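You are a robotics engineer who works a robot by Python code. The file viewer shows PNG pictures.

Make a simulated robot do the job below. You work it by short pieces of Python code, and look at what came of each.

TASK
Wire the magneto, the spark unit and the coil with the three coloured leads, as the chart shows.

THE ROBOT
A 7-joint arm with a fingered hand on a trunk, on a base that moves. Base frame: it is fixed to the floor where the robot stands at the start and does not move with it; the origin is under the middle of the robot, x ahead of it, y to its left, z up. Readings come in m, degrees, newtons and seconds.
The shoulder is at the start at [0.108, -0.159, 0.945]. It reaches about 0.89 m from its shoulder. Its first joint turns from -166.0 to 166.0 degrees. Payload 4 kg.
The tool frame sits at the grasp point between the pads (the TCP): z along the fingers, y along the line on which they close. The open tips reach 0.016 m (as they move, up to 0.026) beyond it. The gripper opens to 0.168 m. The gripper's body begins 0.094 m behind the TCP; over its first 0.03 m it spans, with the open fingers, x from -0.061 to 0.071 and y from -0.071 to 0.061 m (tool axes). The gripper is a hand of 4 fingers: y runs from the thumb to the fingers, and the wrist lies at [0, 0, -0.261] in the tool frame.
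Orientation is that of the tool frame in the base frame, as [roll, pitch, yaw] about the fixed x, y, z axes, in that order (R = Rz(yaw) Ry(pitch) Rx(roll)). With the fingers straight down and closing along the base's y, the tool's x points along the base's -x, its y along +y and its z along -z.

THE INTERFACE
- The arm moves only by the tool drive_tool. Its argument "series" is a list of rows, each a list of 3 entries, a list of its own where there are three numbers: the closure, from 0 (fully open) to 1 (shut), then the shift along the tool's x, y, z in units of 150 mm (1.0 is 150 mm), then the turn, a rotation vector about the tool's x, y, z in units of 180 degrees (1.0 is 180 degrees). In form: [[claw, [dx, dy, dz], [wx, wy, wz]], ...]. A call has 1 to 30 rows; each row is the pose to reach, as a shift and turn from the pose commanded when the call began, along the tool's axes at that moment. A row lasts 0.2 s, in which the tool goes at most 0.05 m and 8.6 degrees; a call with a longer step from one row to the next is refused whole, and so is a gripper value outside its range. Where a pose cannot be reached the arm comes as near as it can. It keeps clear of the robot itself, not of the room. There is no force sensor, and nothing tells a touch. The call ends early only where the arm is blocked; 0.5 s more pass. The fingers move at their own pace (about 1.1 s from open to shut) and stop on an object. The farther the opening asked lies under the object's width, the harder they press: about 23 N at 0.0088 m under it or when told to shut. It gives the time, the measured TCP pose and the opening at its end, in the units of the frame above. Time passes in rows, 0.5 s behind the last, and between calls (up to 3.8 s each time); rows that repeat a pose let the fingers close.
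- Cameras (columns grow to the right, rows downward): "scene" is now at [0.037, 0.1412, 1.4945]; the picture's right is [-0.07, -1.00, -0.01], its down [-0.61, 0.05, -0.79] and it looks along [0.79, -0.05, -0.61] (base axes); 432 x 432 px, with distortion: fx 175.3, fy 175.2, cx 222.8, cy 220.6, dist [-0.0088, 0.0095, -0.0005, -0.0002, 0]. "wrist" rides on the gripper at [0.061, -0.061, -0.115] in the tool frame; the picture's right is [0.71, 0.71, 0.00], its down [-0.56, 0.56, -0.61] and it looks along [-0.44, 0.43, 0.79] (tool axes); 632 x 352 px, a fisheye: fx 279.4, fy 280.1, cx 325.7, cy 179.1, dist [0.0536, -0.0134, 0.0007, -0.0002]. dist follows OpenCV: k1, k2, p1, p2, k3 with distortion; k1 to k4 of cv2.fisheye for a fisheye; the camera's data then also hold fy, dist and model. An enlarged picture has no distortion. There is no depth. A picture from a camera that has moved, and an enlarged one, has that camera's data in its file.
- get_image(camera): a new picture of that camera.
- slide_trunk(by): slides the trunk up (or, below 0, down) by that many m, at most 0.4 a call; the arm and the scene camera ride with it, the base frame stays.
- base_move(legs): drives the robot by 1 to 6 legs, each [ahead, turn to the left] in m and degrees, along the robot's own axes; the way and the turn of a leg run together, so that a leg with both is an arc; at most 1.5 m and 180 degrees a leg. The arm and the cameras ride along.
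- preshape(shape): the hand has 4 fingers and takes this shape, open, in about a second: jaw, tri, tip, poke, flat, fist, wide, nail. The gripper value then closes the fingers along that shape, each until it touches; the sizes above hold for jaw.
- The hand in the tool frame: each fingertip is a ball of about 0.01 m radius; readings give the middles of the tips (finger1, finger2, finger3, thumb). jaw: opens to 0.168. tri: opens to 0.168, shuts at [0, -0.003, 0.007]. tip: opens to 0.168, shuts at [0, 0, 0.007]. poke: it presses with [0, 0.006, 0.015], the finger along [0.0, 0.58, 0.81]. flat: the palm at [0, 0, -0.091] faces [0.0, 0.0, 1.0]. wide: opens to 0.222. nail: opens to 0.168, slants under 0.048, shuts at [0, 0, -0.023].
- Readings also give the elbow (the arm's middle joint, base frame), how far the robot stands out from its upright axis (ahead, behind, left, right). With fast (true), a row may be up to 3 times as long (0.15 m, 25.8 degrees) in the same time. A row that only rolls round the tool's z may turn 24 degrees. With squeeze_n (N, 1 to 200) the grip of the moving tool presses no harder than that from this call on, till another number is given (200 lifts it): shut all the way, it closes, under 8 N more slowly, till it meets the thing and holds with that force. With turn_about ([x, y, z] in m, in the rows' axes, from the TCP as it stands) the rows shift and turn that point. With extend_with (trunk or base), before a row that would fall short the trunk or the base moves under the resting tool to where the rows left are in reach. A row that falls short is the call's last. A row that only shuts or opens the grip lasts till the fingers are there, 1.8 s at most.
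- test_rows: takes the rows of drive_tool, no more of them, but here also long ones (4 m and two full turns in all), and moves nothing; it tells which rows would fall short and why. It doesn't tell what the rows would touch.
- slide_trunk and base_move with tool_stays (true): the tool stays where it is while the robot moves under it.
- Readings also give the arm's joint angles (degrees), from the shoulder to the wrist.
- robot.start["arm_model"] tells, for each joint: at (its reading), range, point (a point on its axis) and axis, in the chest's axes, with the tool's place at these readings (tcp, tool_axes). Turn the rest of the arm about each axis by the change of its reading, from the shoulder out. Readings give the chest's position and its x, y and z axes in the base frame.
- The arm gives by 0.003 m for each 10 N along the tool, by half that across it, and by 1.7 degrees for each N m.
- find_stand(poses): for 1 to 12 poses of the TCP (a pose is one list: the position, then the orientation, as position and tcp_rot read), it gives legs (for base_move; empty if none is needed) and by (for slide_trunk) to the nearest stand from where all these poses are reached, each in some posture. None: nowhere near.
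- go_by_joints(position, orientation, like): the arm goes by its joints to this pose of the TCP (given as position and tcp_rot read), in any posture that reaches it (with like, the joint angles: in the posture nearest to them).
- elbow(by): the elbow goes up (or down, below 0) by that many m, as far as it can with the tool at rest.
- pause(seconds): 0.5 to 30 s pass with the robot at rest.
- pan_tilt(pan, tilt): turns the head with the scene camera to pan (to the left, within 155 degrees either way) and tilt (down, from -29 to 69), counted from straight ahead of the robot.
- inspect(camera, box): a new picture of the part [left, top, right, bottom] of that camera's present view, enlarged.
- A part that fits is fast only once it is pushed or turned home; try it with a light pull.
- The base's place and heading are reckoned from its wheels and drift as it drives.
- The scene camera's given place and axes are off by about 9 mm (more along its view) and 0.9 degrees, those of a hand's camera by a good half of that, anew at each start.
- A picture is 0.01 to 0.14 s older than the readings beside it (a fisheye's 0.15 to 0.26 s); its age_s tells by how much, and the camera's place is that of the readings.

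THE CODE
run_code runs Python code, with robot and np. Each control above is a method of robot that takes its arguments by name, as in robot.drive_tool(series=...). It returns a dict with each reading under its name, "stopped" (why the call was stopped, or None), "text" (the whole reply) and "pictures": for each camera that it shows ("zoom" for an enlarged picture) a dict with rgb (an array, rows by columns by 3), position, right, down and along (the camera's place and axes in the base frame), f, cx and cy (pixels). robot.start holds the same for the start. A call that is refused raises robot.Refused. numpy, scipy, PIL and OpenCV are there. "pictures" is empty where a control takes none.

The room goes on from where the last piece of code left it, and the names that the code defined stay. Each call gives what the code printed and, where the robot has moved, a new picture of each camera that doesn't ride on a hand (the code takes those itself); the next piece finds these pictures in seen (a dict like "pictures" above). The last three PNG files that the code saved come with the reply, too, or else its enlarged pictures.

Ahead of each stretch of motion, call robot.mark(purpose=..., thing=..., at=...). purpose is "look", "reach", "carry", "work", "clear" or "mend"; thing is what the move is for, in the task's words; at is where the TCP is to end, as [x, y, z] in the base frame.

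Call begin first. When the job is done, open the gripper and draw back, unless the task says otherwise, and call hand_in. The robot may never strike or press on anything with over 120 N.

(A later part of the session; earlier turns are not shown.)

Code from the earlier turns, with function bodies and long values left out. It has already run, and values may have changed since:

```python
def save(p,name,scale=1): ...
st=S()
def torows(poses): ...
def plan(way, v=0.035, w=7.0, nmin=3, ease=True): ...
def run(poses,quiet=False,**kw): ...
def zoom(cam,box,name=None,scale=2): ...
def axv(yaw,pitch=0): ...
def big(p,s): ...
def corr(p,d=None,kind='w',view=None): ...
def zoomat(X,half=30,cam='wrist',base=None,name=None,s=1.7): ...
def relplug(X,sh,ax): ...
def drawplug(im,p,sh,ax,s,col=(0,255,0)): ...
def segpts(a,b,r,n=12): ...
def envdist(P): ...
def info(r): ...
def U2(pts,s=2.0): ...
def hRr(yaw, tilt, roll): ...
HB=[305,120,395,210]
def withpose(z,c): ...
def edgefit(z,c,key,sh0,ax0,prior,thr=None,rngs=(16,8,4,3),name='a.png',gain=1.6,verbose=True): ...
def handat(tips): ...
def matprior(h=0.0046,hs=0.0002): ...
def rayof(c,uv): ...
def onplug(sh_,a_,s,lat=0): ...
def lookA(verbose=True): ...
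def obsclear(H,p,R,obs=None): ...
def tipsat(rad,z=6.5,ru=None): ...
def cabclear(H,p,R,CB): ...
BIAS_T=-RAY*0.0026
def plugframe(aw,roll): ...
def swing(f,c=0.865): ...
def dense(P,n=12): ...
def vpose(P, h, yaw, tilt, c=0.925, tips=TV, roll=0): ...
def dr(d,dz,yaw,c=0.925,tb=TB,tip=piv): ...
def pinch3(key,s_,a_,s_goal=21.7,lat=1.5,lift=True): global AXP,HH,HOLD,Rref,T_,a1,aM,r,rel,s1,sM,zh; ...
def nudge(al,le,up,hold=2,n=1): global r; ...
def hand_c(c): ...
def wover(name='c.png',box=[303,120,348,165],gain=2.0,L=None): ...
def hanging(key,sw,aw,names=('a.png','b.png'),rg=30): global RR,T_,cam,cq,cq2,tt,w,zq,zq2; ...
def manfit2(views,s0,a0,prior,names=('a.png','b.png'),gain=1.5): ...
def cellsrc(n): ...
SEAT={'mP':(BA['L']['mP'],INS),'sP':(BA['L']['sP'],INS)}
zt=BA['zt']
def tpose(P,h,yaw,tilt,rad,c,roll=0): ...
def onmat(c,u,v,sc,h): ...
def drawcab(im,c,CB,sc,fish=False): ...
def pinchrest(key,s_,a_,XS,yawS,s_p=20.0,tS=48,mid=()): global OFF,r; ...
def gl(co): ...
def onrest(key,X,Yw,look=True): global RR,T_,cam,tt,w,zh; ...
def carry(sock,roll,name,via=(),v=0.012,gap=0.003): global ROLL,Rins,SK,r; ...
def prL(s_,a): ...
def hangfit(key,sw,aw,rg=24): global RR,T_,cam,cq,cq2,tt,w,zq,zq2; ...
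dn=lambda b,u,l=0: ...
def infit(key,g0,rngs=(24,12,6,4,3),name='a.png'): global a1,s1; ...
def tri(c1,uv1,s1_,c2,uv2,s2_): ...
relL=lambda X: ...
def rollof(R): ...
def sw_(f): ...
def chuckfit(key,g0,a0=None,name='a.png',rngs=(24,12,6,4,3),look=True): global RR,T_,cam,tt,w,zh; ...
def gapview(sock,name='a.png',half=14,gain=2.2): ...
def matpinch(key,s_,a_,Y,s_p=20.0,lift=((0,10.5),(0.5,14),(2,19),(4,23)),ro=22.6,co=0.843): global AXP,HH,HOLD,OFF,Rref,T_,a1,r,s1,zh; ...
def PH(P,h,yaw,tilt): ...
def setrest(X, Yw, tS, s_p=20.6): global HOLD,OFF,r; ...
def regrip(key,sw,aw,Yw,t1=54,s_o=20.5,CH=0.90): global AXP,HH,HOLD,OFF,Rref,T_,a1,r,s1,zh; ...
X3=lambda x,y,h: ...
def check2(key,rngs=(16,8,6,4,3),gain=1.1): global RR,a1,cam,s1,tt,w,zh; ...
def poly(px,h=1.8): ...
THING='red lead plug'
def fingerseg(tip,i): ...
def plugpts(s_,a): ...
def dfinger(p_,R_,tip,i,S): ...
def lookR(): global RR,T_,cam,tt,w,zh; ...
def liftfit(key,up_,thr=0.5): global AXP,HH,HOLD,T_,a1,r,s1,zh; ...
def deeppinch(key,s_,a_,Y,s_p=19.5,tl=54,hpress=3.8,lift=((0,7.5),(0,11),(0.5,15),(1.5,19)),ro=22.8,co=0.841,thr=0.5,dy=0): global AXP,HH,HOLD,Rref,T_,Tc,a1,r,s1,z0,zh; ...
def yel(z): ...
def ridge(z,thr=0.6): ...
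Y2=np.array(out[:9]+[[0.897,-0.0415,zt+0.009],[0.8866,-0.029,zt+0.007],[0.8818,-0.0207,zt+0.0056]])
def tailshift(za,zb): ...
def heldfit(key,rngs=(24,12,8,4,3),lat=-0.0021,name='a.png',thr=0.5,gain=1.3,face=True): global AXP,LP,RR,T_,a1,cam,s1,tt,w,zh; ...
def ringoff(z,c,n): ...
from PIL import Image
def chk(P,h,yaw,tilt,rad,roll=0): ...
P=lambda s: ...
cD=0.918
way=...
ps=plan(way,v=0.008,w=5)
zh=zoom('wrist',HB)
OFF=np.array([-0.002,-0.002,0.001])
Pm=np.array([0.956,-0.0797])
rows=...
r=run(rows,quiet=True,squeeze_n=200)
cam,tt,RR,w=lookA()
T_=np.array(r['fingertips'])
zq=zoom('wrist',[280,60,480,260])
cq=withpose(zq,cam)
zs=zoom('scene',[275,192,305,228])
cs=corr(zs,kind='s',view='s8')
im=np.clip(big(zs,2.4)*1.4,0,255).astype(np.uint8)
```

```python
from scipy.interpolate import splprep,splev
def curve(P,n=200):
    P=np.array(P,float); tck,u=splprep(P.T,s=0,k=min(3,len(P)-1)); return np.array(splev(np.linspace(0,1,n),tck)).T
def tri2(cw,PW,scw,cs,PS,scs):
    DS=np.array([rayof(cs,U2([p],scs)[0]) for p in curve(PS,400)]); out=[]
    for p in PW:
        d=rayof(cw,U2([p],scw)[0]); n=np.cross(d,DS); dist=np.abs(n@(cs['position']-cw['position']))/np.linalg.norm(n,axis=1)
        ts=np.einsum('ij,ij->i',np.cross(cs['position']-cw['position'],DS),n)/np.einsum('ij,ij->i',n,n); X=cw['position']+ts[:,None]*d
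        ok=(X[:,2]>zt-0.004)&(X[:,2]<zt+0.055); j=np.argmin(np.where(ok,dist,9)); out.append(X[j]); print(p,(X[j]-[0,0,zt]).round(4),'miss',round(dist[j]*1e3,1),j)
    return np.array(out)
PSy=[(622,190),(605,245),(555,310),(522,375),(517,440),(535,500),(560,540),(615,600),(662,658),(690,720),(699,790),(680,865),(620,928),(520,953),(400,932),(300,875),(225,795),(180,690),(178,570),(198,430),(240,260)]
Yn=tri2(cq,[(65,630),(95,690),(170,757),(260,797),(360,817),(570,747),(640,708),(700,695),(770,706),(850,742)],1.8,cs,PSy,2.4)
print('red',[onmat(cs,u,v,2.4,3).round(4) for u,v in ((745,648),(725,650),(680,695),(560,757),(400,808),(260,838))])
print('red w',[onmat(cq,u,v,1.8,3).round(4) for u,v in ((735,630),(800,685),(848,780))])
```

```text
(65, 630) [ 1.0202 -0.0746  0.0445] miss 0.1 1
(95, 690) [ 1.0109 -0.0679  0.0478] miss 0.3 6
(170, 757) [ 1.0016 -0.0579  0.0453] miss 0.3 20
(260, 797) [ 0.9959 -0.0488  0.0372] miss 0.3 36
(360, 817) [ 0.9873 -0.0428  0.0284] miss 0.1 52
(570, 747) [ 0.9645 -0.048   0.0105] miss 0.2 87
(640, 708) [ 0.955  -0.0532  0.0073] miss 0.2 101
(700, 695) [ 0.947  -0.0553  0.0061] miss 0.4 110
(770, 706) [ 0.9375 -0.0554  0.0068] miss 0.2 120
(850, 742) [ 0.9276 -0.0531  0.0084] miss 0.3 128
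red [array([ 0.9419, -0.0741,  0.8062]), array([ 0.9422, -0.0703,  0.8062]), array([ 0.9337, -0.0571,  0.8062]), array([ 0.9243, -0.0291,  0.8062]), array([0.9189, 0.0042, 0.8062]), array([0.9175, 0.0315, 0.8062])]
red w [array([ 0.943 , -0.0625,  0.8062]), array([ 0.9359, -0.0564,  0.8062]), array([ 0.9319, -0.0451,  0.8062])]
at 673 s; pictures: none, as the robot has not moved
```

```python
Yn2=np.vstack([Yn[:5],[0.976,-0.0435,zt+0.018],Yn[5:],[0.915,-0.047,zt+0.008],[0.902,-0.035,zt+0.006],[0.894,-0.015,zt+0.003]])
Y1=np.array([[1.022,-0.001,zt+0.044],[1.0,0.011,zt+0.038],[0.975,0.025,zt+0.026],[0.95,0.036,zt+0.012],[0.93,0.038,zt+0.004],[0.9175,0.0315,zt+0.002]])
im=np.clip(big(zs,2.4)*1.4,0,255).astype(np.uint8); drawcab(im,cs,Yn2,2.4); drawcab(im,cs,Y1,2.4); Image.fromarray(im).save('b.png')
def f1pose(P,h,yaw,tilt,roll,rad):
    R=hRr(yaw,tilt,roll); return (np.r_[P[:2],zt+h*1e-3]-OFF-R.apply(tipsat(rad)[0]+BIAS_T),R,1-(rad-10)/84)
path=[(0.947,-0.098),(0.962,-0.082),(0.977,-0.066),(0.980,-0.054),(0.981,-0.043)]
H0=handat(tipsat(30)+BIAS_T); print(len(H0))
QY=np.vstack([np.linspace(Yn2[i],Yn2[i+1],4) for i in range(len(Yn2)-1)]+[np.linspace(Y1[i],Y1[i+1],4) for i in range(len(Y1)-1)])
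res=[]
for rad in (22,30,38,46,54,62):
    H=handat(tipsat(rad)+BIAS_T); b1=tipsat(rad)[0]+BIAS_T; far=np.linalg.norm(H[:,:3]-b1,axis=1)>0.022
    for yaw in (-60,-40,-20,0,20):
        for tilt in (0,15,30,45):
            for roll in (-55,-45,-35,-25,-15):
                m=[99,99,99]
                for P_ in path:
                    p,R,c=f1pose(np.array(P_),10.6,yaw,tilt,roll,rad); p=p+OFF; W=R.apply(H[far,:3])+p
                    m[0]=min(m[0],((np.linalg.norm(W[:,None]-QY[None],axis=2)-H[far,3:4]).min()-0.0018)*1e3)
                    m[1]=min(m[1],min(obsclear(H,p,R,{k:SEAT[k] for k in ('sO','cF')}).values()))
                    d=envdist(W); m[2]=min(m[2],min((v-H[far,3]).min() for k,v in d.items())*1e3)
                res.append((round(min(m[0]+3,m[1]-2,m[2]),1),rad,yaw,tilt,roll,np.round(m,1).tolist()))
res.sort(reverse=True)
for x in res[:25]: print(x)
```

```text
195
(np.float64(2.4), 54, 20, 45, -15, [-0.6, 4.6, 7.7])
(np.float64(1.6), 62, 20, 45, -15, [-0.3, 10.8, 1.6])
(np.float64(1.2), 38, 0, 15, -55, [0.3, 3.4, 1.2])
(np.float64(0.6), 22, 0, 0, -55, [-2.3, 7.7, 0.6])
(np.float64(-0.2), 62, 0, 45, -25, [-3.2, 6.5, 1.6])
(np.float64(-0.3), 22, 0, 15, -45, [-3.3, 3.2, 3.7])
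(np.float64(-0.4), 62, -20, 45, -25, [-3.4, 6.6, 8.1])
(-0.4, 46, 20, 45, -15, [-0.9, 1.6, 6.1])
(np.float64(-0.6), 46, -60, 15, -45, [-3.6, 7.9, 2.6])
(-0.7, 54, 20, 45, -25, [-0.5, 1.3, 6.1])
(np.float64(-0.7), 22, -40, 30, -15, [-3.7, 2.7, 7.2])
(np.float64(-0.8), 62, -20, 45, -35, [-3.8, 10.9, 6.6])
(np.float64(-0.8), 62, -60, 45, -35, [-3.8, 1.4, 1.3])
(np.float64(-1.0), 54, -40, 30, -45, [-3.6, 7.1, -1.0])
(np.float64(-1.2), 62, 0, 45, -35, [-4.2, 1.0, 1.4])
(np.float64(-1.3), 46, -60, 0, -55, [-4.3, 3.7, -1.0])
(np.float64(-1.4), 54, -60, 15, -55, [-4.4, 21.0, 2.6])
(np.float64(-1.4), 30, 0, 15, -55, [-4.4, 6.3, 1.8])
(np.float64(-1.5), 54, -60, 30, -45, [-4.5, 9.4, 6.2])
(-1.5, 38, -20, 15, -45, [-4.2, 0.5, 5.9])
(np.float64(-1.6), 62, -60, 45, -45, [-4.6, 14.2, 4.8])
(np.float64(-1.6), 62, -60, 30, -45, [-3.2, 14.1, -1.6])
(np.float64(-1.7), 46, -20, 15, -55, [-4.7, 6.5, -1.2])
(np.float64(-1.7), 22, -20, 30, -15, [-4.7, 7.0, 7.2])
(np.float64(-2.0), 54, -20, 45, -35, [-5.0, 3.1, 4.6])
at 673 s; pictures: b.png
```

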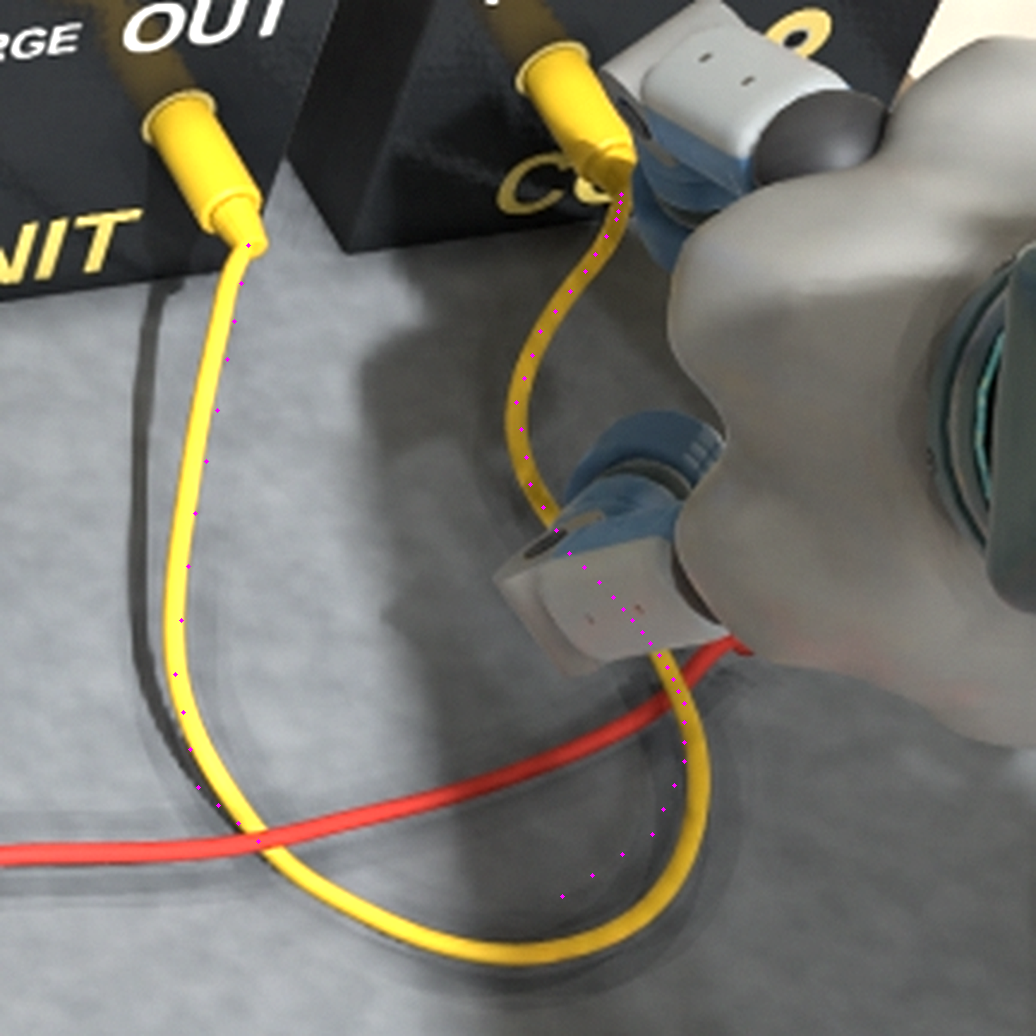

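```python
Yn2=np.vstack([Yn[:5],[0.976,-0.0435,zt+0.018],Yn[5:],[onmat(cs,u,v,2.4,h) for u,v,h in ((699,790,8.5),(680,865,8),(620,928,6),(520,953,3),(400,932,2),(300,875,2))]])
print((Yn2-[0,0,zt]).round(4))
QY2=np.vstack([np.linspace(Yn2[i],Yn2[i+1],4) for i in range(len(Yn2)-1)]); QY1=np.vstack([np.linspace(Y1[i],Y1[i+1],4) for i in range(len(Y1)-1)])
Hs=[len(segpts(np.zeros(3),np.ones(3),0.018,3)),len(segpts(np.zeros(3),np.ones(3),0.011))]; print(Hs); nf=Hs[0]+2*Hs[1]
def ev(rad,yaw,tilt,roll,path=path):
    H=handat(tipsat(rad)+BIAS_T); oth=np.arange(len(H))>=nf; b1=tipsat(rad)[0]+BIAS_T; far=np.linalg.norm(H[:,:3]-b1,axis=1)>0.018; m=[99]*5
    for P_ in path:
        p,R,c=f1pose(np.array(P_),10.6,yaw,tilt,roll,rad); p=p+OFF; W=R.apply(H[:,:3])+p
        D=np.linalg.norm(W[:,None]-QY2[None],axis=2)-H[:,3:4]-0.0018
        m[0]=min(m[0],D[oth].min()*1e3); m[4]=min(m[4],D[~oth].min()*1e3)
        m[3]=min(m[3],((np.linalg.norm(W[:,None]-QY1[None],axis=2)-H[:,3:4]).min()-0.0018)*1e3)
        m[1]=min(m[1],min(obsclear(H,p,R,{k:SEAT[k] for k in ('sO','cF')}).values()))
        d=envdist(W[far]); m[2]=min(m[2],min((v-H[far,3]).min() for k,v in d.items())*1e3)
    return np.round(m,1)
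res=[]
for rad in (42,48,54,60,68):
    for yaw in (-24,-10,5,20):
        for tilt in (45,50,55,60):
            for roll in (-30,-22,-15,-8):
                m=ev(rad,yaw,tilt,roll); res.append((float(min(m[0]+2,m[1]-2,m[2]+3,m[3]+4)),rad,yaw,tilt,roll,m.tolist()))
res.sort(reverse=True)
for x in res[:25]: print(x)
```

```text
[[ 1.0202 -0.0746  0.0445]
 [ 1.0109 -0.0679  0.0478]
 [ 1.0016 -0.0579  0.0453]
 [ 0.9959 -0.0488  0.0372]
 [ 0.9873 -0.0428  0.0284]
 [ 0.976  -0.0435  0.018 ]
 [ 0.9645 -0.048   0.0105]
 [ 0.955  -0.0532  0.0073]
 [ 0.947  -0.0553  0.0061]
 [ 0.9375 -0.0554  0.0068]
 [ 0.9276 -0.0531  0.0084]
 [ 0.908  -0.0461  0.0085]
 [ 0.893  -0.0351  0.008 ]
 [ 0.8834 -0.0197  0.006 ]
 [ 0.8838 -0.0021  0.003 ]
 [ 0.8931  0.0158  0.002 ]
 [ 0.9088  0.0275  0.002 ]]
[3, 12]
(10.4, 68, -10, 50, -30, [25.4, 16.6, 7.4, 11.2, -10.1])
(9.5, 68, 20, 55, -15, [28.5, 27.7, 6.5, 9.6, -8.5])
(9.2, 68, 5, 55, -22, [31.5, 23.2, 6.2, 9.8, -9.7])
(9.2, 60, 20, 50, -15, [16.8, 15.0, 7.3, 5.2, -7.9])
(8.9, 68, -10, 55, -30, [27.5, 21.4, 5.9, 11.2, -9.3])
(8.8, 68, 20, 60, -15, [27.2, 31.3, 5.8, 9.7, -8.6])
(8.7, 60, 5, 50, -22, [19.5, 10.7, 6.5, 4.7, -9.5])
(8.6, 60, 20, 55, -15, [21.4, 19.2, 5.6, 5.2, -8.0])
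(8.1, 68, 20, 60, -22, [33.8, 27.5, 5.1, 18.8, -8.4])
(8.1, 68, 5, 60, -22, [33.2, 27.6, 5.1, 9.8, -10.1])
(8.1, 68, 5, 55, -30, [28.0, 18.5, 5.1, 20.1, -9.7])
(7.9, 60, 20, 50, -22, [17.0, 11.4, 4.9, 12.8, -7.4])
(7.8, 60, 20, 55, -22, [21.1, 14.8, 4.8, 12.9, -7.7])
(7.8, 60, 5, 55, -22, [20.9, 14.7, 4.8, 4.7, -9.9])
(7.4, 68, 20, 60, -30, [31.4, 22.4, 4.4, 28.5, -8.1])
(7.4, 68, 5, 60, -30, [29.1, 22.5, 4.4, 20.2, -10.1])
(7.4, 68, -10, 60, -30, [30.5, 24.1, 4.4, 11.3, -8.8])
(6.8, 60, 20, 60, -15, [22.0, 23.0, 3.8, 5.2, -8.2])
(6.8, 60, 20, 55, -30, [19.3, 10.8, 3.8, 21.3, -7.4])
(6.8, 60, 5, 55, -30, [17.7, 10.7, 3.8, 13.3, -9.8])
(6.8, 60, -10, 55, -30, [17.1, 13.2, 3.8, 6.5, -9.4])
(6.6, 68, -10, 60, -22, [32.1, 23.7, 5.1, 2.6, -8.5])
(6.6, 68, -10, 55, -22, [29.5, 23.5, 6.8, 2.6, -9.4])
(6.6, 68, -10, 50, -22, [27.4, 18.6, 7.2, 2.6, -10.2])
(6.6, 60, 20, 45, -15, [12.4, 9.5, 3.6, 5.1, -8.0])
at 673 s; pictures: none, as the robot has not moved
```

```python
OFF=np.array([-0.001,-0.001,0.0])
path2=[(0.945,-0.100),(0.958,-0.084),(0.973,-0.067),(0.977,-0.054),(0.978,-0.043)]
for cfg in [(62,20,52,-16),(62,12,52,-19),(64,5,52,-22),(66,-8,52,-28)]:
    rad,yaw,tilt,roll=cfg
    way=[f1pose(np.array(path2[0]),26,yaw,tilt,roll,rad)]+[f1pose(np.array(P_),10.6,yaw,tilt,roll,rad) for P_ in path2]
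    ps=plan(way,v=0.02,w=7.5); t=robot.test_rows(series=torows(ps if len(ps)<=30 else ps[::2]))['text']
    H=lambda c:hand_c(c)
    print(cfg,ev(*cfg,path=path2),len(ps),[min(obsclear(H(c),p+OFF,R,SEAT).values()) for p,R,c in ps[:12]],t[:160])
print(st.last['joint angles'])
```

```text
(62, 20, 52, -16) [21.2 18.4  7.   9.  -9.6] 13 [33.9, 40.6, 50.1, 51.8, 49.5, 46.7, 43.6, 35.7, 24.6, 18.3, 19.8, 27.2] every row is in reach
fingertips at the last pose, as now bent (base frame): [[0.986, -0.02, 0.836], [0.972, 0.019, 0.848], [1.0, 0.019, 0.88], [1.014, -0.02, 0
(62, 12, 52, -19) [ 21.7  15.5   6.7   7.4 -10.8] 12 [33.8, 40.7, 50.4, 52.7, 50.6, 48.0, 41.7, 30.1, 19.1, 15.7, 19.8, 23.3] every row is in reach
fingertips at the last pose, as now bent (base frame): [[0.989, -0.022, 0.837], [0.981, 0.018, 0.851], [1.009, 0.011, 0.883], [1.018, -0.0
(64, 5, 52, -22) [ 23.9  16.3   6.8   8.2 -11.4] 11 [34.0, 41.8, 52.7, 56.1, 54.8, 52.2, 40.2, 25.5, 17.4, 16.8, 18.7] every row is in reach
fingertips at the last pose, as now bent (base frame): [[0.993, -0.024, 0.84], [0.989, 0.016, 0.855], [1.016, 0.005, 0.886], [1.02, -0.036
(66, -8, 52, -28) [ 22.7  16.2   6.6   9.9 -10.1] 11 [33.8, 41.7, 53.2, 55.6, 56.4, 55.7, 47.6, 33.5, 26.0, 18.3, 16.2] every row is in reach
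fingertips at the last pose, as now bent (base frame): [[0.997, -0.03, 0.843], [1.002, 0.008, 0.863], [1.026, -0.013, 0.892], [1.021, -0.0
[90.8, -88.9, 41.3, 95.1, 7.7, -4.1, -127.6]
at 673 s; pictures: scene
```

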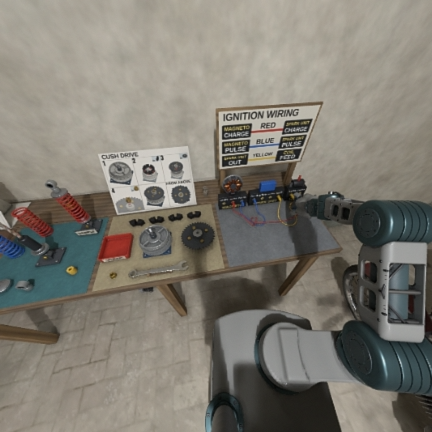

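```python
cfg=(62,18,52,-16); F1=lambda P,h:f1pose(np.array(P),h,cfg[1],cfg[2],cfg[3],cfg[0])
way=[f1pose(np.array([0.941,-0.102]),34,-2,50,-9,48),F1((0.943,-0.103),24)]
ps=plan(way,v=0.025,w=7.5); print(len(ps),[min(obsclear(hand_c(c),p+OFF,R,SEAT).values()) for p,R,c in ps],[cabclear(hand_c(c),p+OFF,R,Yn2) for p,R,c in ps])
robot.mark(purpose='mend',thing=THING+': push it under the yellow arch',at=list(F1(path2[-1],10.6)[0]))
r=run(ps+[ps[-1]],quiet=True,squeeze_n=200); info(r); print(r['joint angles'])
cam,tt,RR,w=lookA(); save(w,'c.png',2); T_=np.array(r['fingertips']); print([(tt+RR.apply(t+BIAS_T)-[0,0,zt]).round(4) for t in T_])
sP_=np.array([0.956,-0.0797,zt+0.0059])+axv(-24,0)*0.0197
zq=zoomat(sP_,70,base=w); cq=withpose(zq,cam); im=np.clip(big(zq,1.8)*1.6,0,255).astype(np.uint8); drawcab(im,cq,Yn2,1.8); drawplug(im,cq,sP_,axv(-24,0),1.8); Image.fromarray(im).save('a.png')
zs=zoom('scene',[275,192,305,228]); cs=corr(zs,kind='s',view='s8'); im=np.clip(big(zs,2.4)*1.4,0,255).astype(np.uint8); drawcab(im,cs,Yn2,2.4); drawplug(im,cs,sP_,axv(-24,0),2.4); Image.fromarray(im).save('b.png')
```

```text
8 [32.6, 37.1, 44.8, 50.9, 48.6, 46.3, 44.3, 43.2] [17.0, 18.8, 23.2, 28.8, 33.2, 34.9, 35.4, 35.1]
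675.4 err [-2.6 -2.7  1.6] rot [-0.1 -0.1 -0.2] w 0.1049 h [ 25.2  49.1 114.7  90.4] [[60.9, 0.0, 6.8], [-0.1, 60.6, 6.7], [-61.6, 0.2, 6.7], [0.0, -60.5, 6.9]]
[85.1, -53.6, 57.9, 68.6, -55.0, 19.7, -152.3]
n 71 rings 2 y -0.115 0.297 shift [2.55 1.5  0.33] sd [0.18 0.11 0.16] rot [ 0.01  0.29 -0.08] rms 0.53
true-cmd [-1.29 -0.39  0.76] [-0.15  0.13 -0.38]
[array([ 0.9428, -0.1016,  0.0255]), array([ 0.918 , -0.0228,  0.0493]), array([ 0.9742, -0.0237,  0.1147]), array([ 0.999 , -0.1029,  0.0904])]
at 675 s; pictures: scene, c.png, a.png, b.png
```

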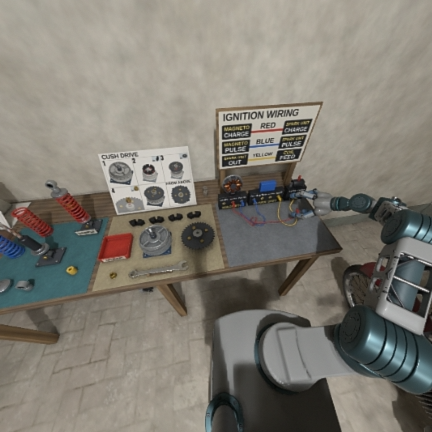

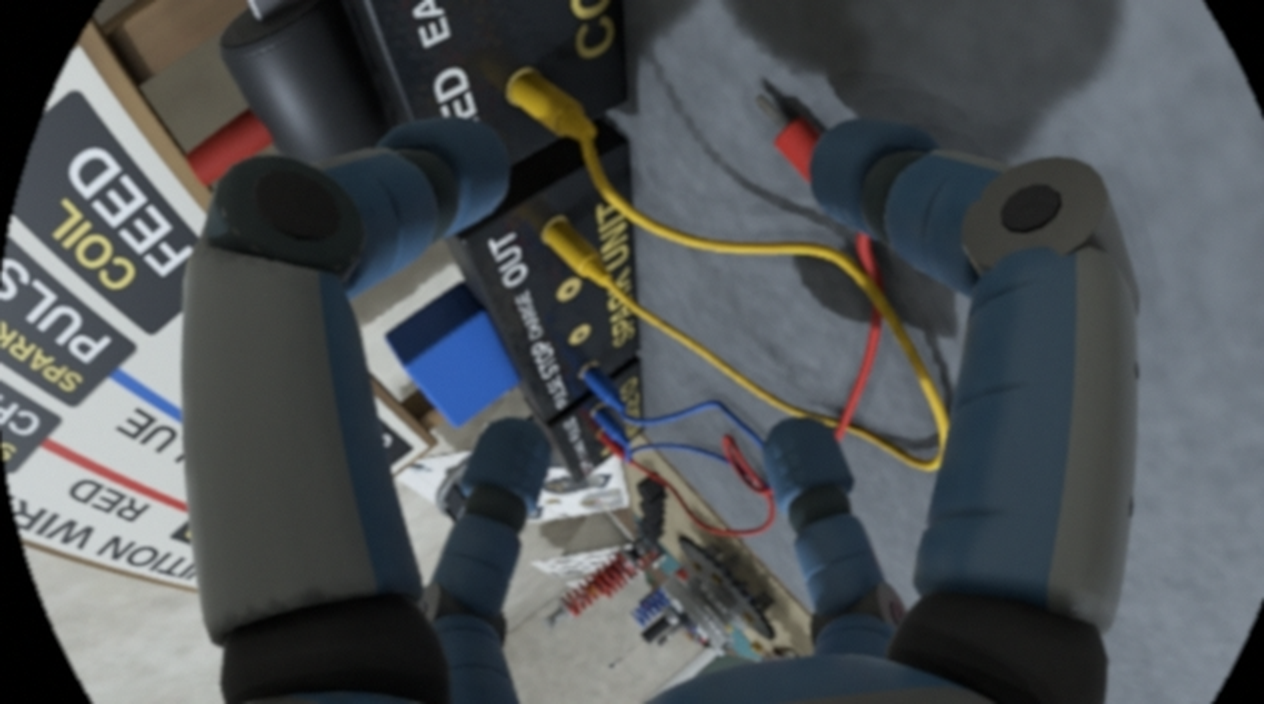

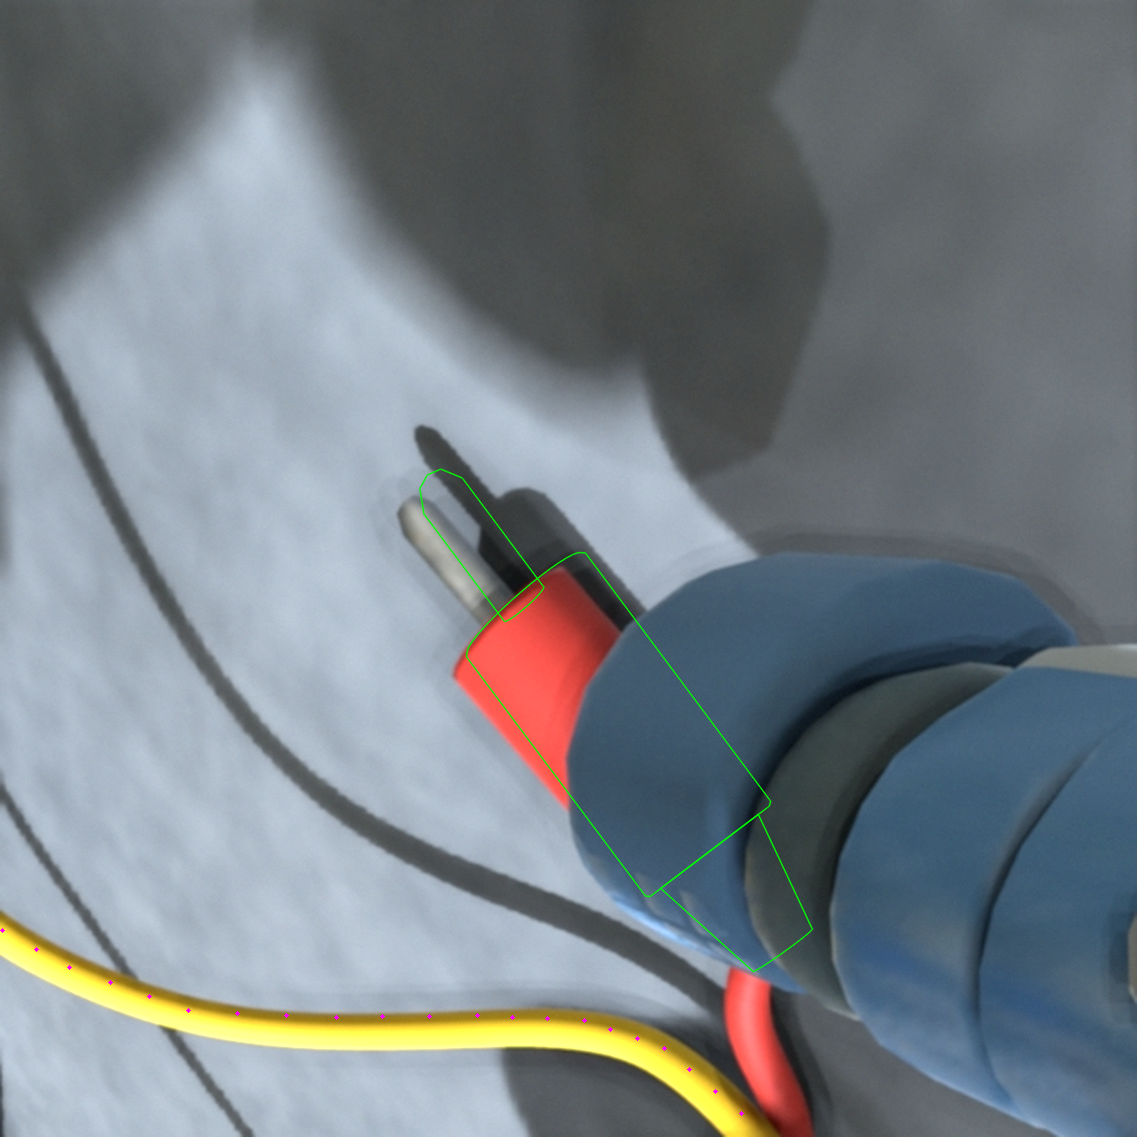

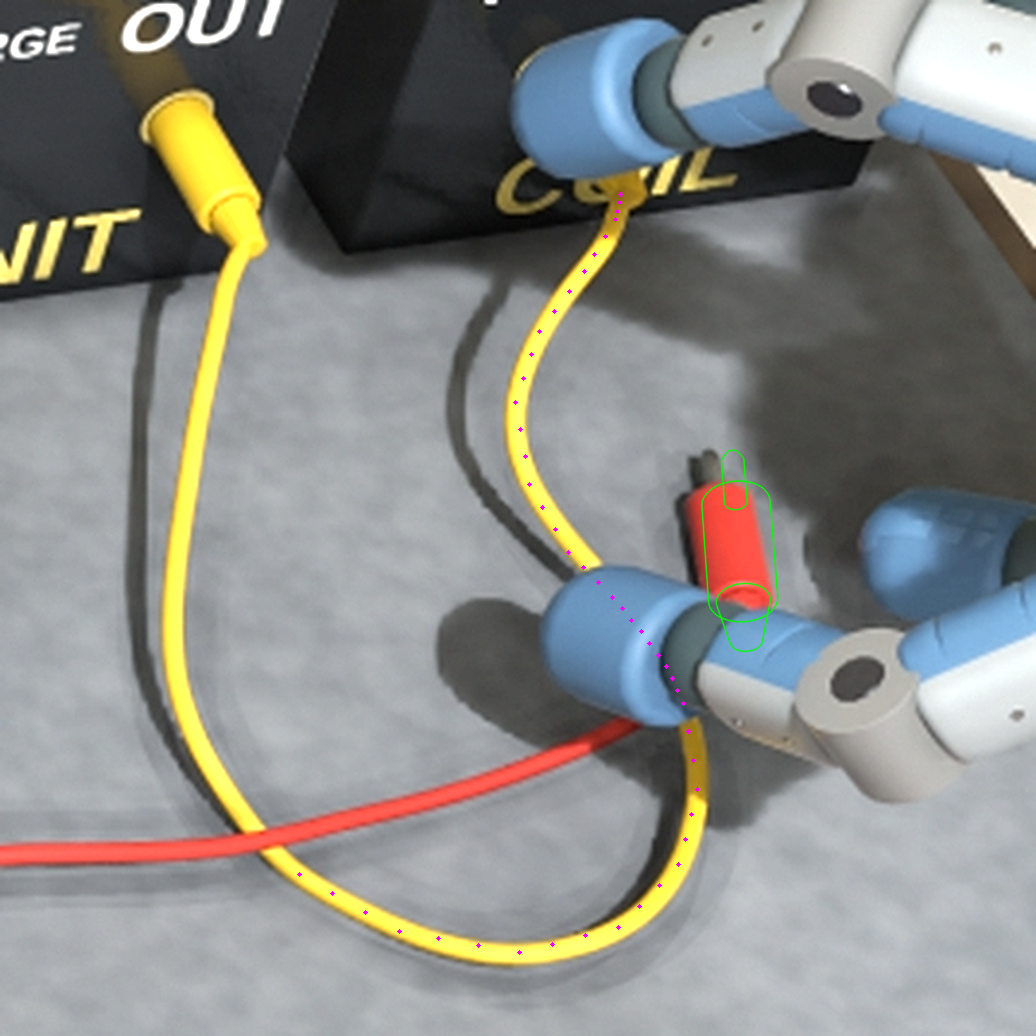

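```python
sP_,aP_=edgefit(zq,cq,'r',sP_+[0.0005,0.002,0],axv(-20,0),matprior(0.0059,0.0004),rngs=(20,12,6,4),name=None,thr=0.5)
OFF=np.array([-0.0016,-0.001,0.0009])
rows=[F1((0.9455,-0.1015),18),F1((0.947,-0.100),12.5),F1((0.950,-0.0965),10.6)]+[F1(P_,10.5) for P_ in np.linspace((0.950,-0.0965),(0.966,-0.078),5)[1:]]
r=run(rows+rows[-1:],quiet=True); info(r)
def peek(sg,ag,fit=True):
    global cam,tt,RR,w,T_,zq,cq,zs,cs,sP_,aP_
    cam,tt,RR,w=lookA(); save(w,'c.png',2); T_=np.array(r['fingertips']); print('f1',(tt+RR.apply(T_[0]+BIAS_T)-[0,0,zt]).round(4))
    zq=zoomat(sg-ag*0.012,70,base=w); cq=withpose(zq,cam); im=np.clip(big(zq,1.8)*1.4,0,255).astype(np.uint8); drawcab(im,cq,Yn2,1.8); drawplug(im,cq,sg,ag,1.8); Image.fromarray(im).save('a.png')
    zs=zoom('scene',[275,192,305,228]); cs=corr(zs,kind='s',view='s8'); im=np.clip(big(zs,2.4)*1.3,0,255).astype(np.uint8); drawcab(im,cs,Yn2,2.4); drawplug(im,cs,sg,ag,2.4); Image.fromarray(im).save('b.png')
peek(sP_+[0.013,0.015,0],aP_)
```

```text
sh [974.89 -85.46 809.3 ] yaw,pitch [-19.1   0. ] sd [0.24 0.32 0.35 0.8  0.3 ] n 44 rms 0.103 tip [987.56 -89.85 809.31] s23 [953.16 -77.94 809.29]
677.1 err [-2.1 -1.3  1.6] rot [-0.2  0.  -0.2] w 0.1048 h [ 10.9  34.6 100.1  76. ] [[60.9, 0.0, 6.8], [-0.1, 60.6, 6.7], [-61.6, 0.2, 6.7], [0.0, -60.5, 6.9]]
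n 65 rings 2 y -0.103 0.271 shift [-0.42  2.43  0.09] sd [0.16 0.11 0.14] rot [ 0.03  0.17 -0.06] rms 0.47
true-cmd [-1.75 -0.72  1.51] [-0.14  0.17 -0.45]
f1 [ 0.9659 -0.0769  0.0119]
at 677 s; pictures: scene, c.png, a.png, b.png
```

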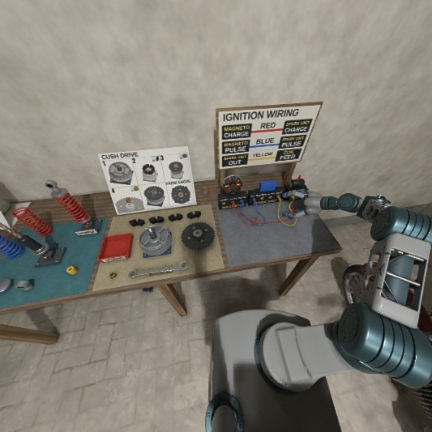

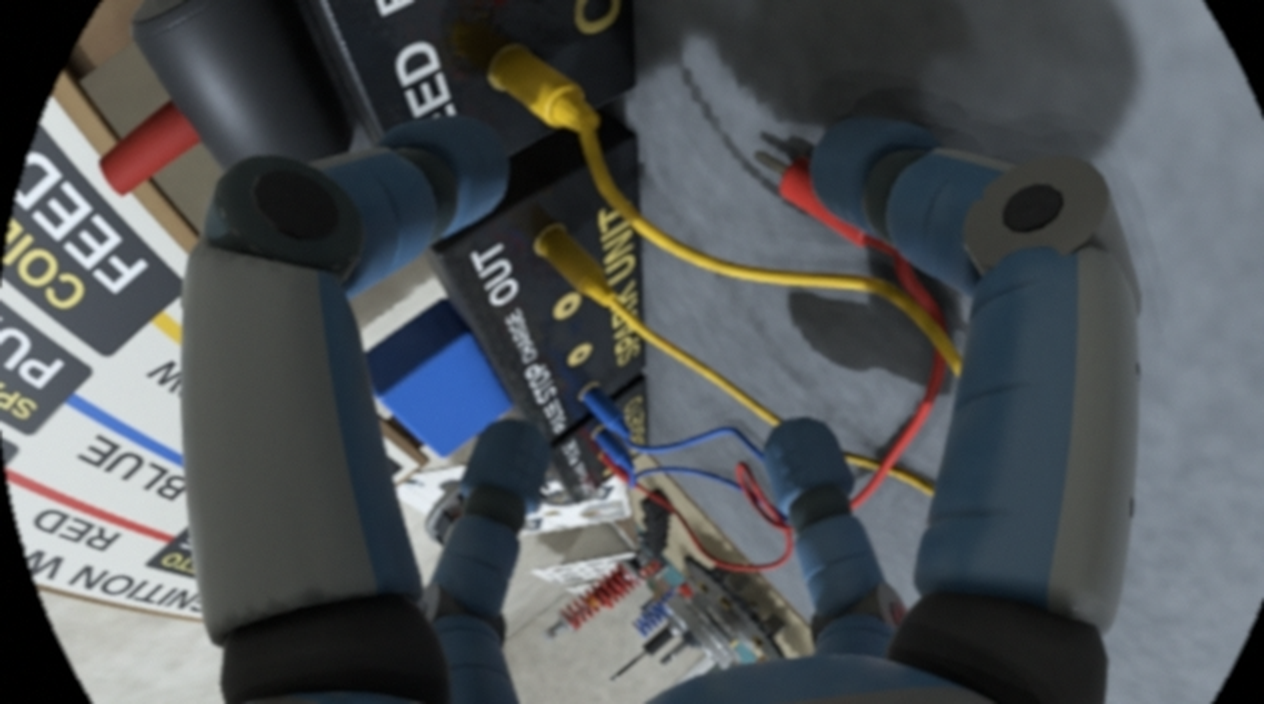

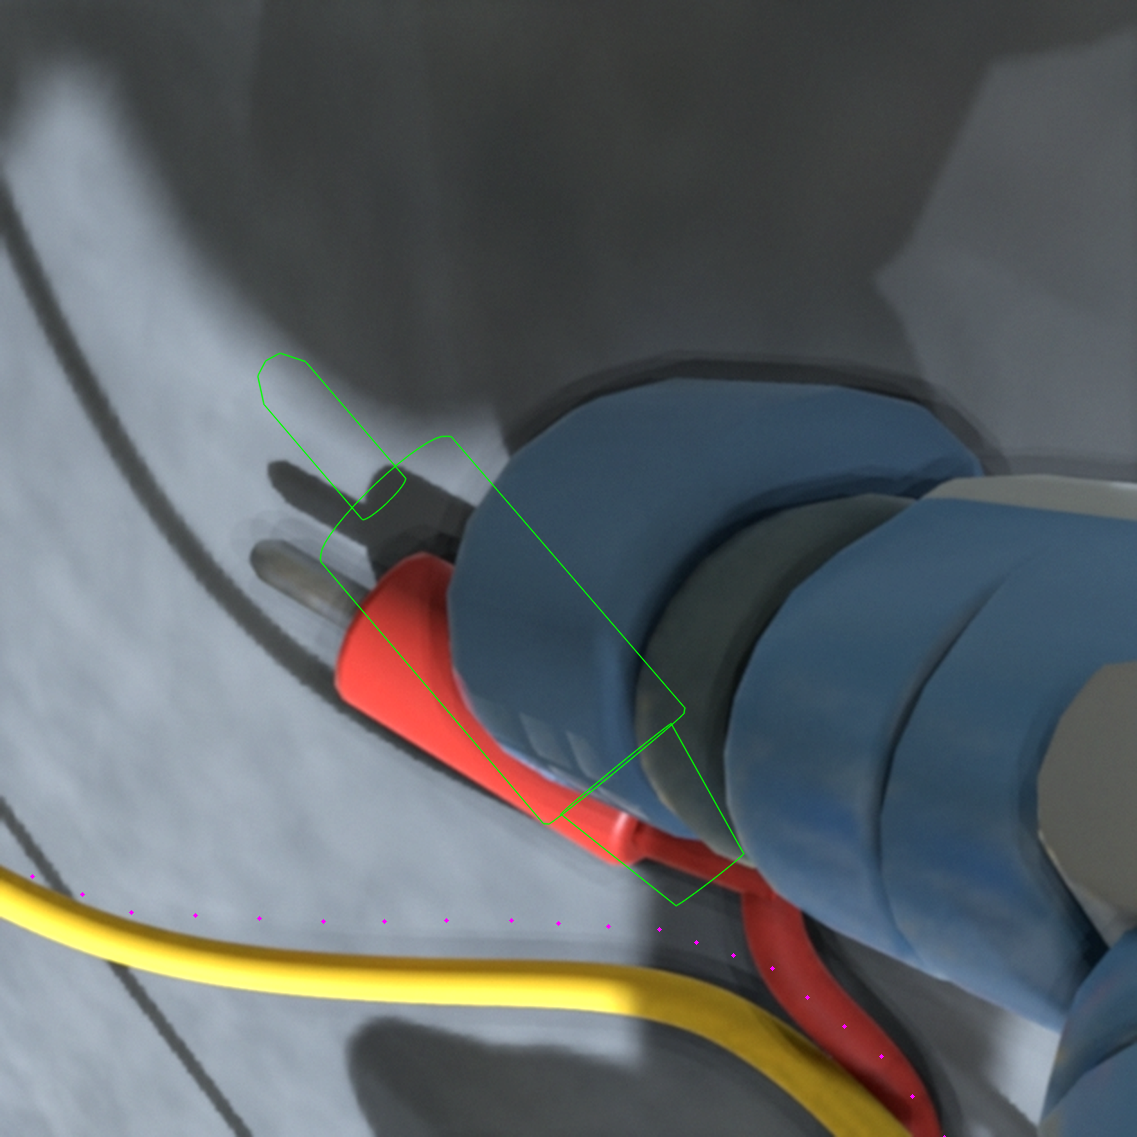

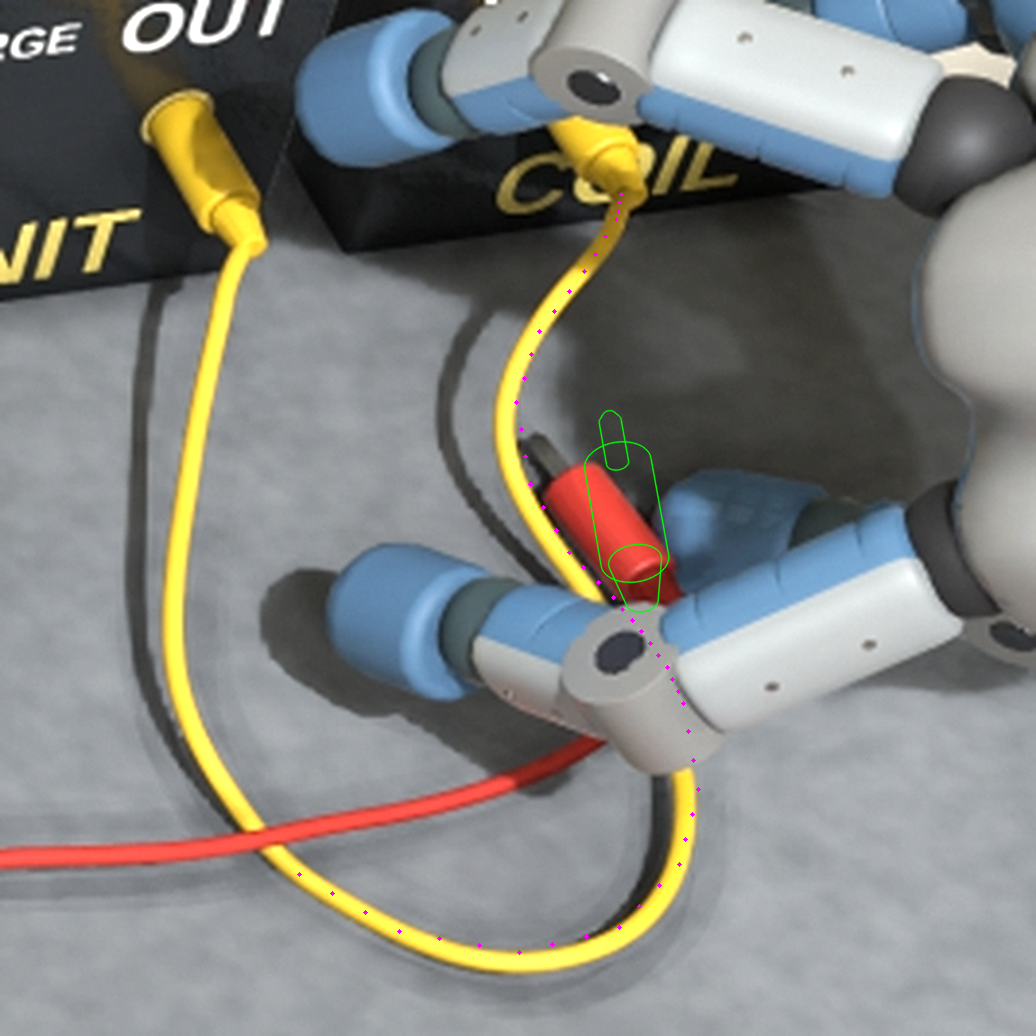

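```python
sP_,aP_=edgefit(zq,cq,'r',np.array([0.982,-0.0605,zt+0.0059]),axv(8,0),matprior(0.0059,0.0004),rngs=(40,30,20,12,6,4),name='a.png',thr=0.5)
print('f1 rel',relplug(tt+RR.apply(T_[0]+BIAS_T),sP_,aP_).round(1),'tail',sP_-aP_*0.035)
cw_=cam
PSy=[(622,190),(603,245),(552,305),(515,370),(506,430),(520,485),(555,545),(595,595),(640,660),(672,730),(683,790),(672,865),(615,935),(520,961),(400,935),(300,877)]
Yn=tri2(cq,[(10,900),(100,942),(200,965),(330,979),(450,983),(560,985),(640,992),(720,1020),(800,1075),(860,1125)],1.8,cs,PSy,2.4)
print('red w',[onmat(cq,u,v,1.8,h).round(4) for u,v,h in ((770,900,5.5),(800,990,4),(870,1070,3))],[ (onmat(cs,u,v,2.4,3)).round(4) for u,v in ((600,745),(500,790),(380,825),(260,842))])
```

```text
sh [984.92 -60.24 809.12] yaw,pitch [5.9 0. ] sd [0.27 0.43 0.38 0.37 0.3 ] n 66 rms 0.077 tip [998.25 -58.86 809.12] s23 [962.04 -62.6  809.11]
f1 rel [ 20.6 -14.6   5.9] tail [ 0.9501 -0.0638  0.8091]
(10, 900) [ 0.9935 -0.045   0.0362] miss 0.0 63
(100, 942) [ 0.9879 -0.0407  0.0312] miss 0.2 79
(200, 965) [ 0.9815 -0.039   0.0257] miss 0.2 94
(330, 979) [ 0.973  -0.0402  0.0196] miss 0.1 114
(450, 983) [ 0.9653 -0.0431  0.0148] miss 0.2 131
(560, 985) [ 0.9585 -0.0466  0.0114] miss 0.1 147
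(640, 992) [ 0.9534 -0.0489  0.0093] miss 0.1 158
(720, 1020) [ 0.9477 -0.0503  0.0081] miss 0.1 169
(800, 1075) [ 0.9409 -0.0505  0.008 ] miss 0.1 180
(860, 1125) [ 0.9356 -0.0502  0.0081] miss 0.1 188
red w [array([ 0.9498, -0.0598,  0.8087]), array([ 0.945 , -0.0529,  0.8072]), array([ 0.938 , -0.0494,  0.8062])] [array([ 0.9254, -0.0375,  0.8062]), array([ 0.9192, -0.0152,  0.8062]), array([0.9159, 0.0093, 0.8062]), array([0.9166, 0.0318, 0.8062])]
at 677 s; pictures: a.png
```

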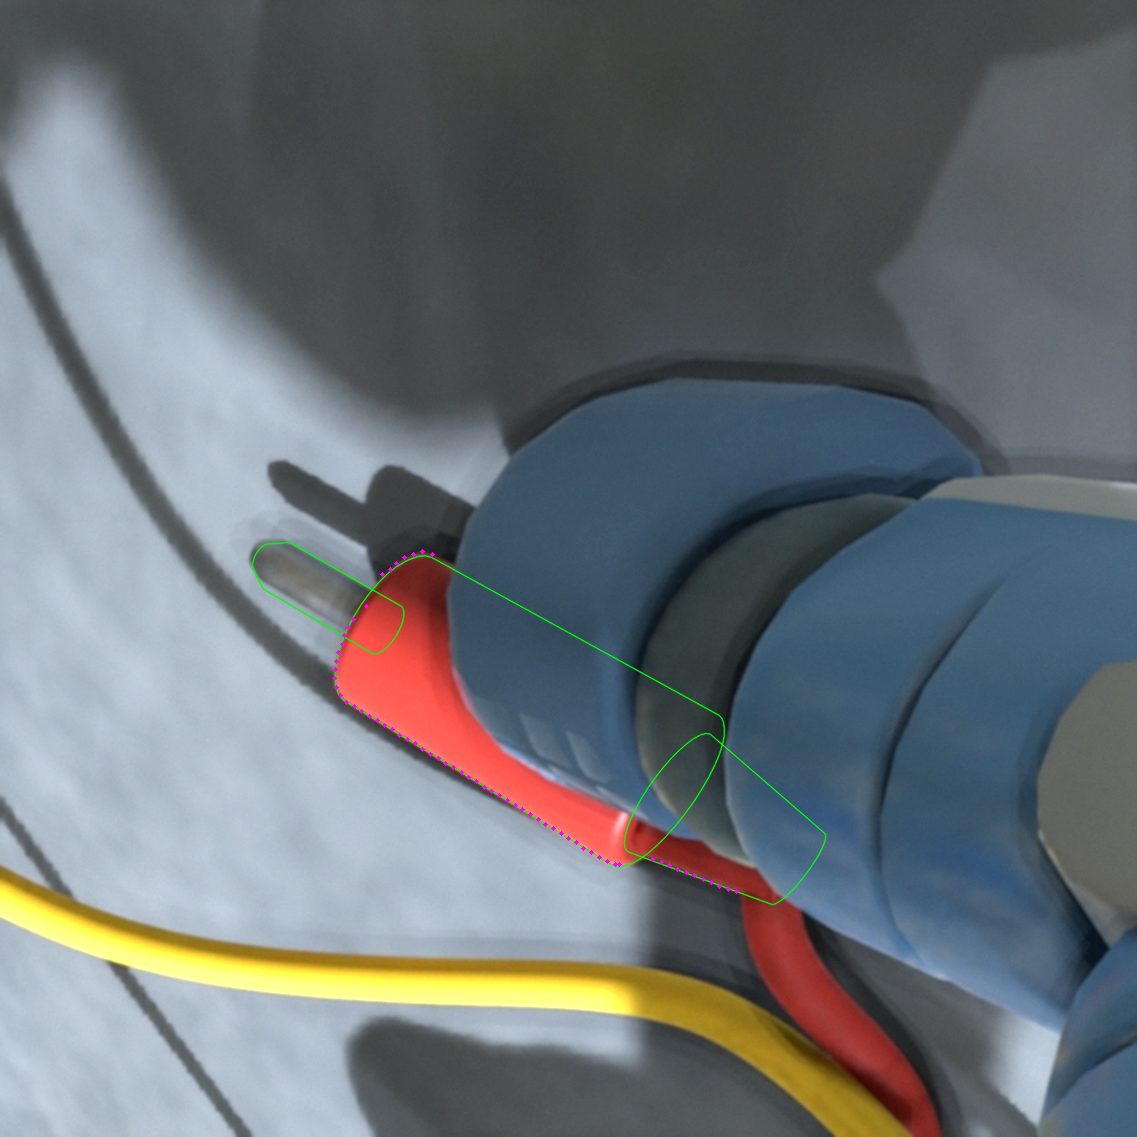

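```python
OFF=np.array([-0.0016,-0.0003,0.0018])
A0=onplug(sP_,aP_,30.5,-14.5)[:2]; A1=A0+np.array([0.0205,0.0225]); print(A0,A1)
rows=[F1(onplug(sP_,aP_,25,-16)[:2],10.8),F1(onplug(sP_,aP_,31.5,-15.5)[:2],10.6)]+[F1(P_,10.5) for P_ in np.linspace(A0,A1,7)[1:]]
r=run(rows+rows[-1:],quiet=True); info(r)
peek(sP_+[0.016,0.016,0],aP_)
```

```text
[ 0.9561 -0.0778] [ 0.9766 -0.0553]
679.2 err [-1.5 -3.3  1.2] rot [-0.4  0.1 -0.4] w 0.1048 h [ 8.5 33.2 98.6 74.8] [[61.9, 0.1, 7.6], [-0.1, 60.6, 6.7], [-62.0, 0.7, 6.9], [0.0, -60.5, 6.9]]
n 57 rings 2 y -0.085 0.219 shift [-1.77 -1.74  1.37] sd [0.2  0.13 0.16] rot [ 0.12  0.19 -0.04] rms 0.39
true-cmd [-3.96 -3.62  2.32] [-0.44  0.26 -0.53]
f1 [ 0.9744 -0.0583  0.0108]
at 679 s; pictures: scene, c.png, a.png, b.png
```

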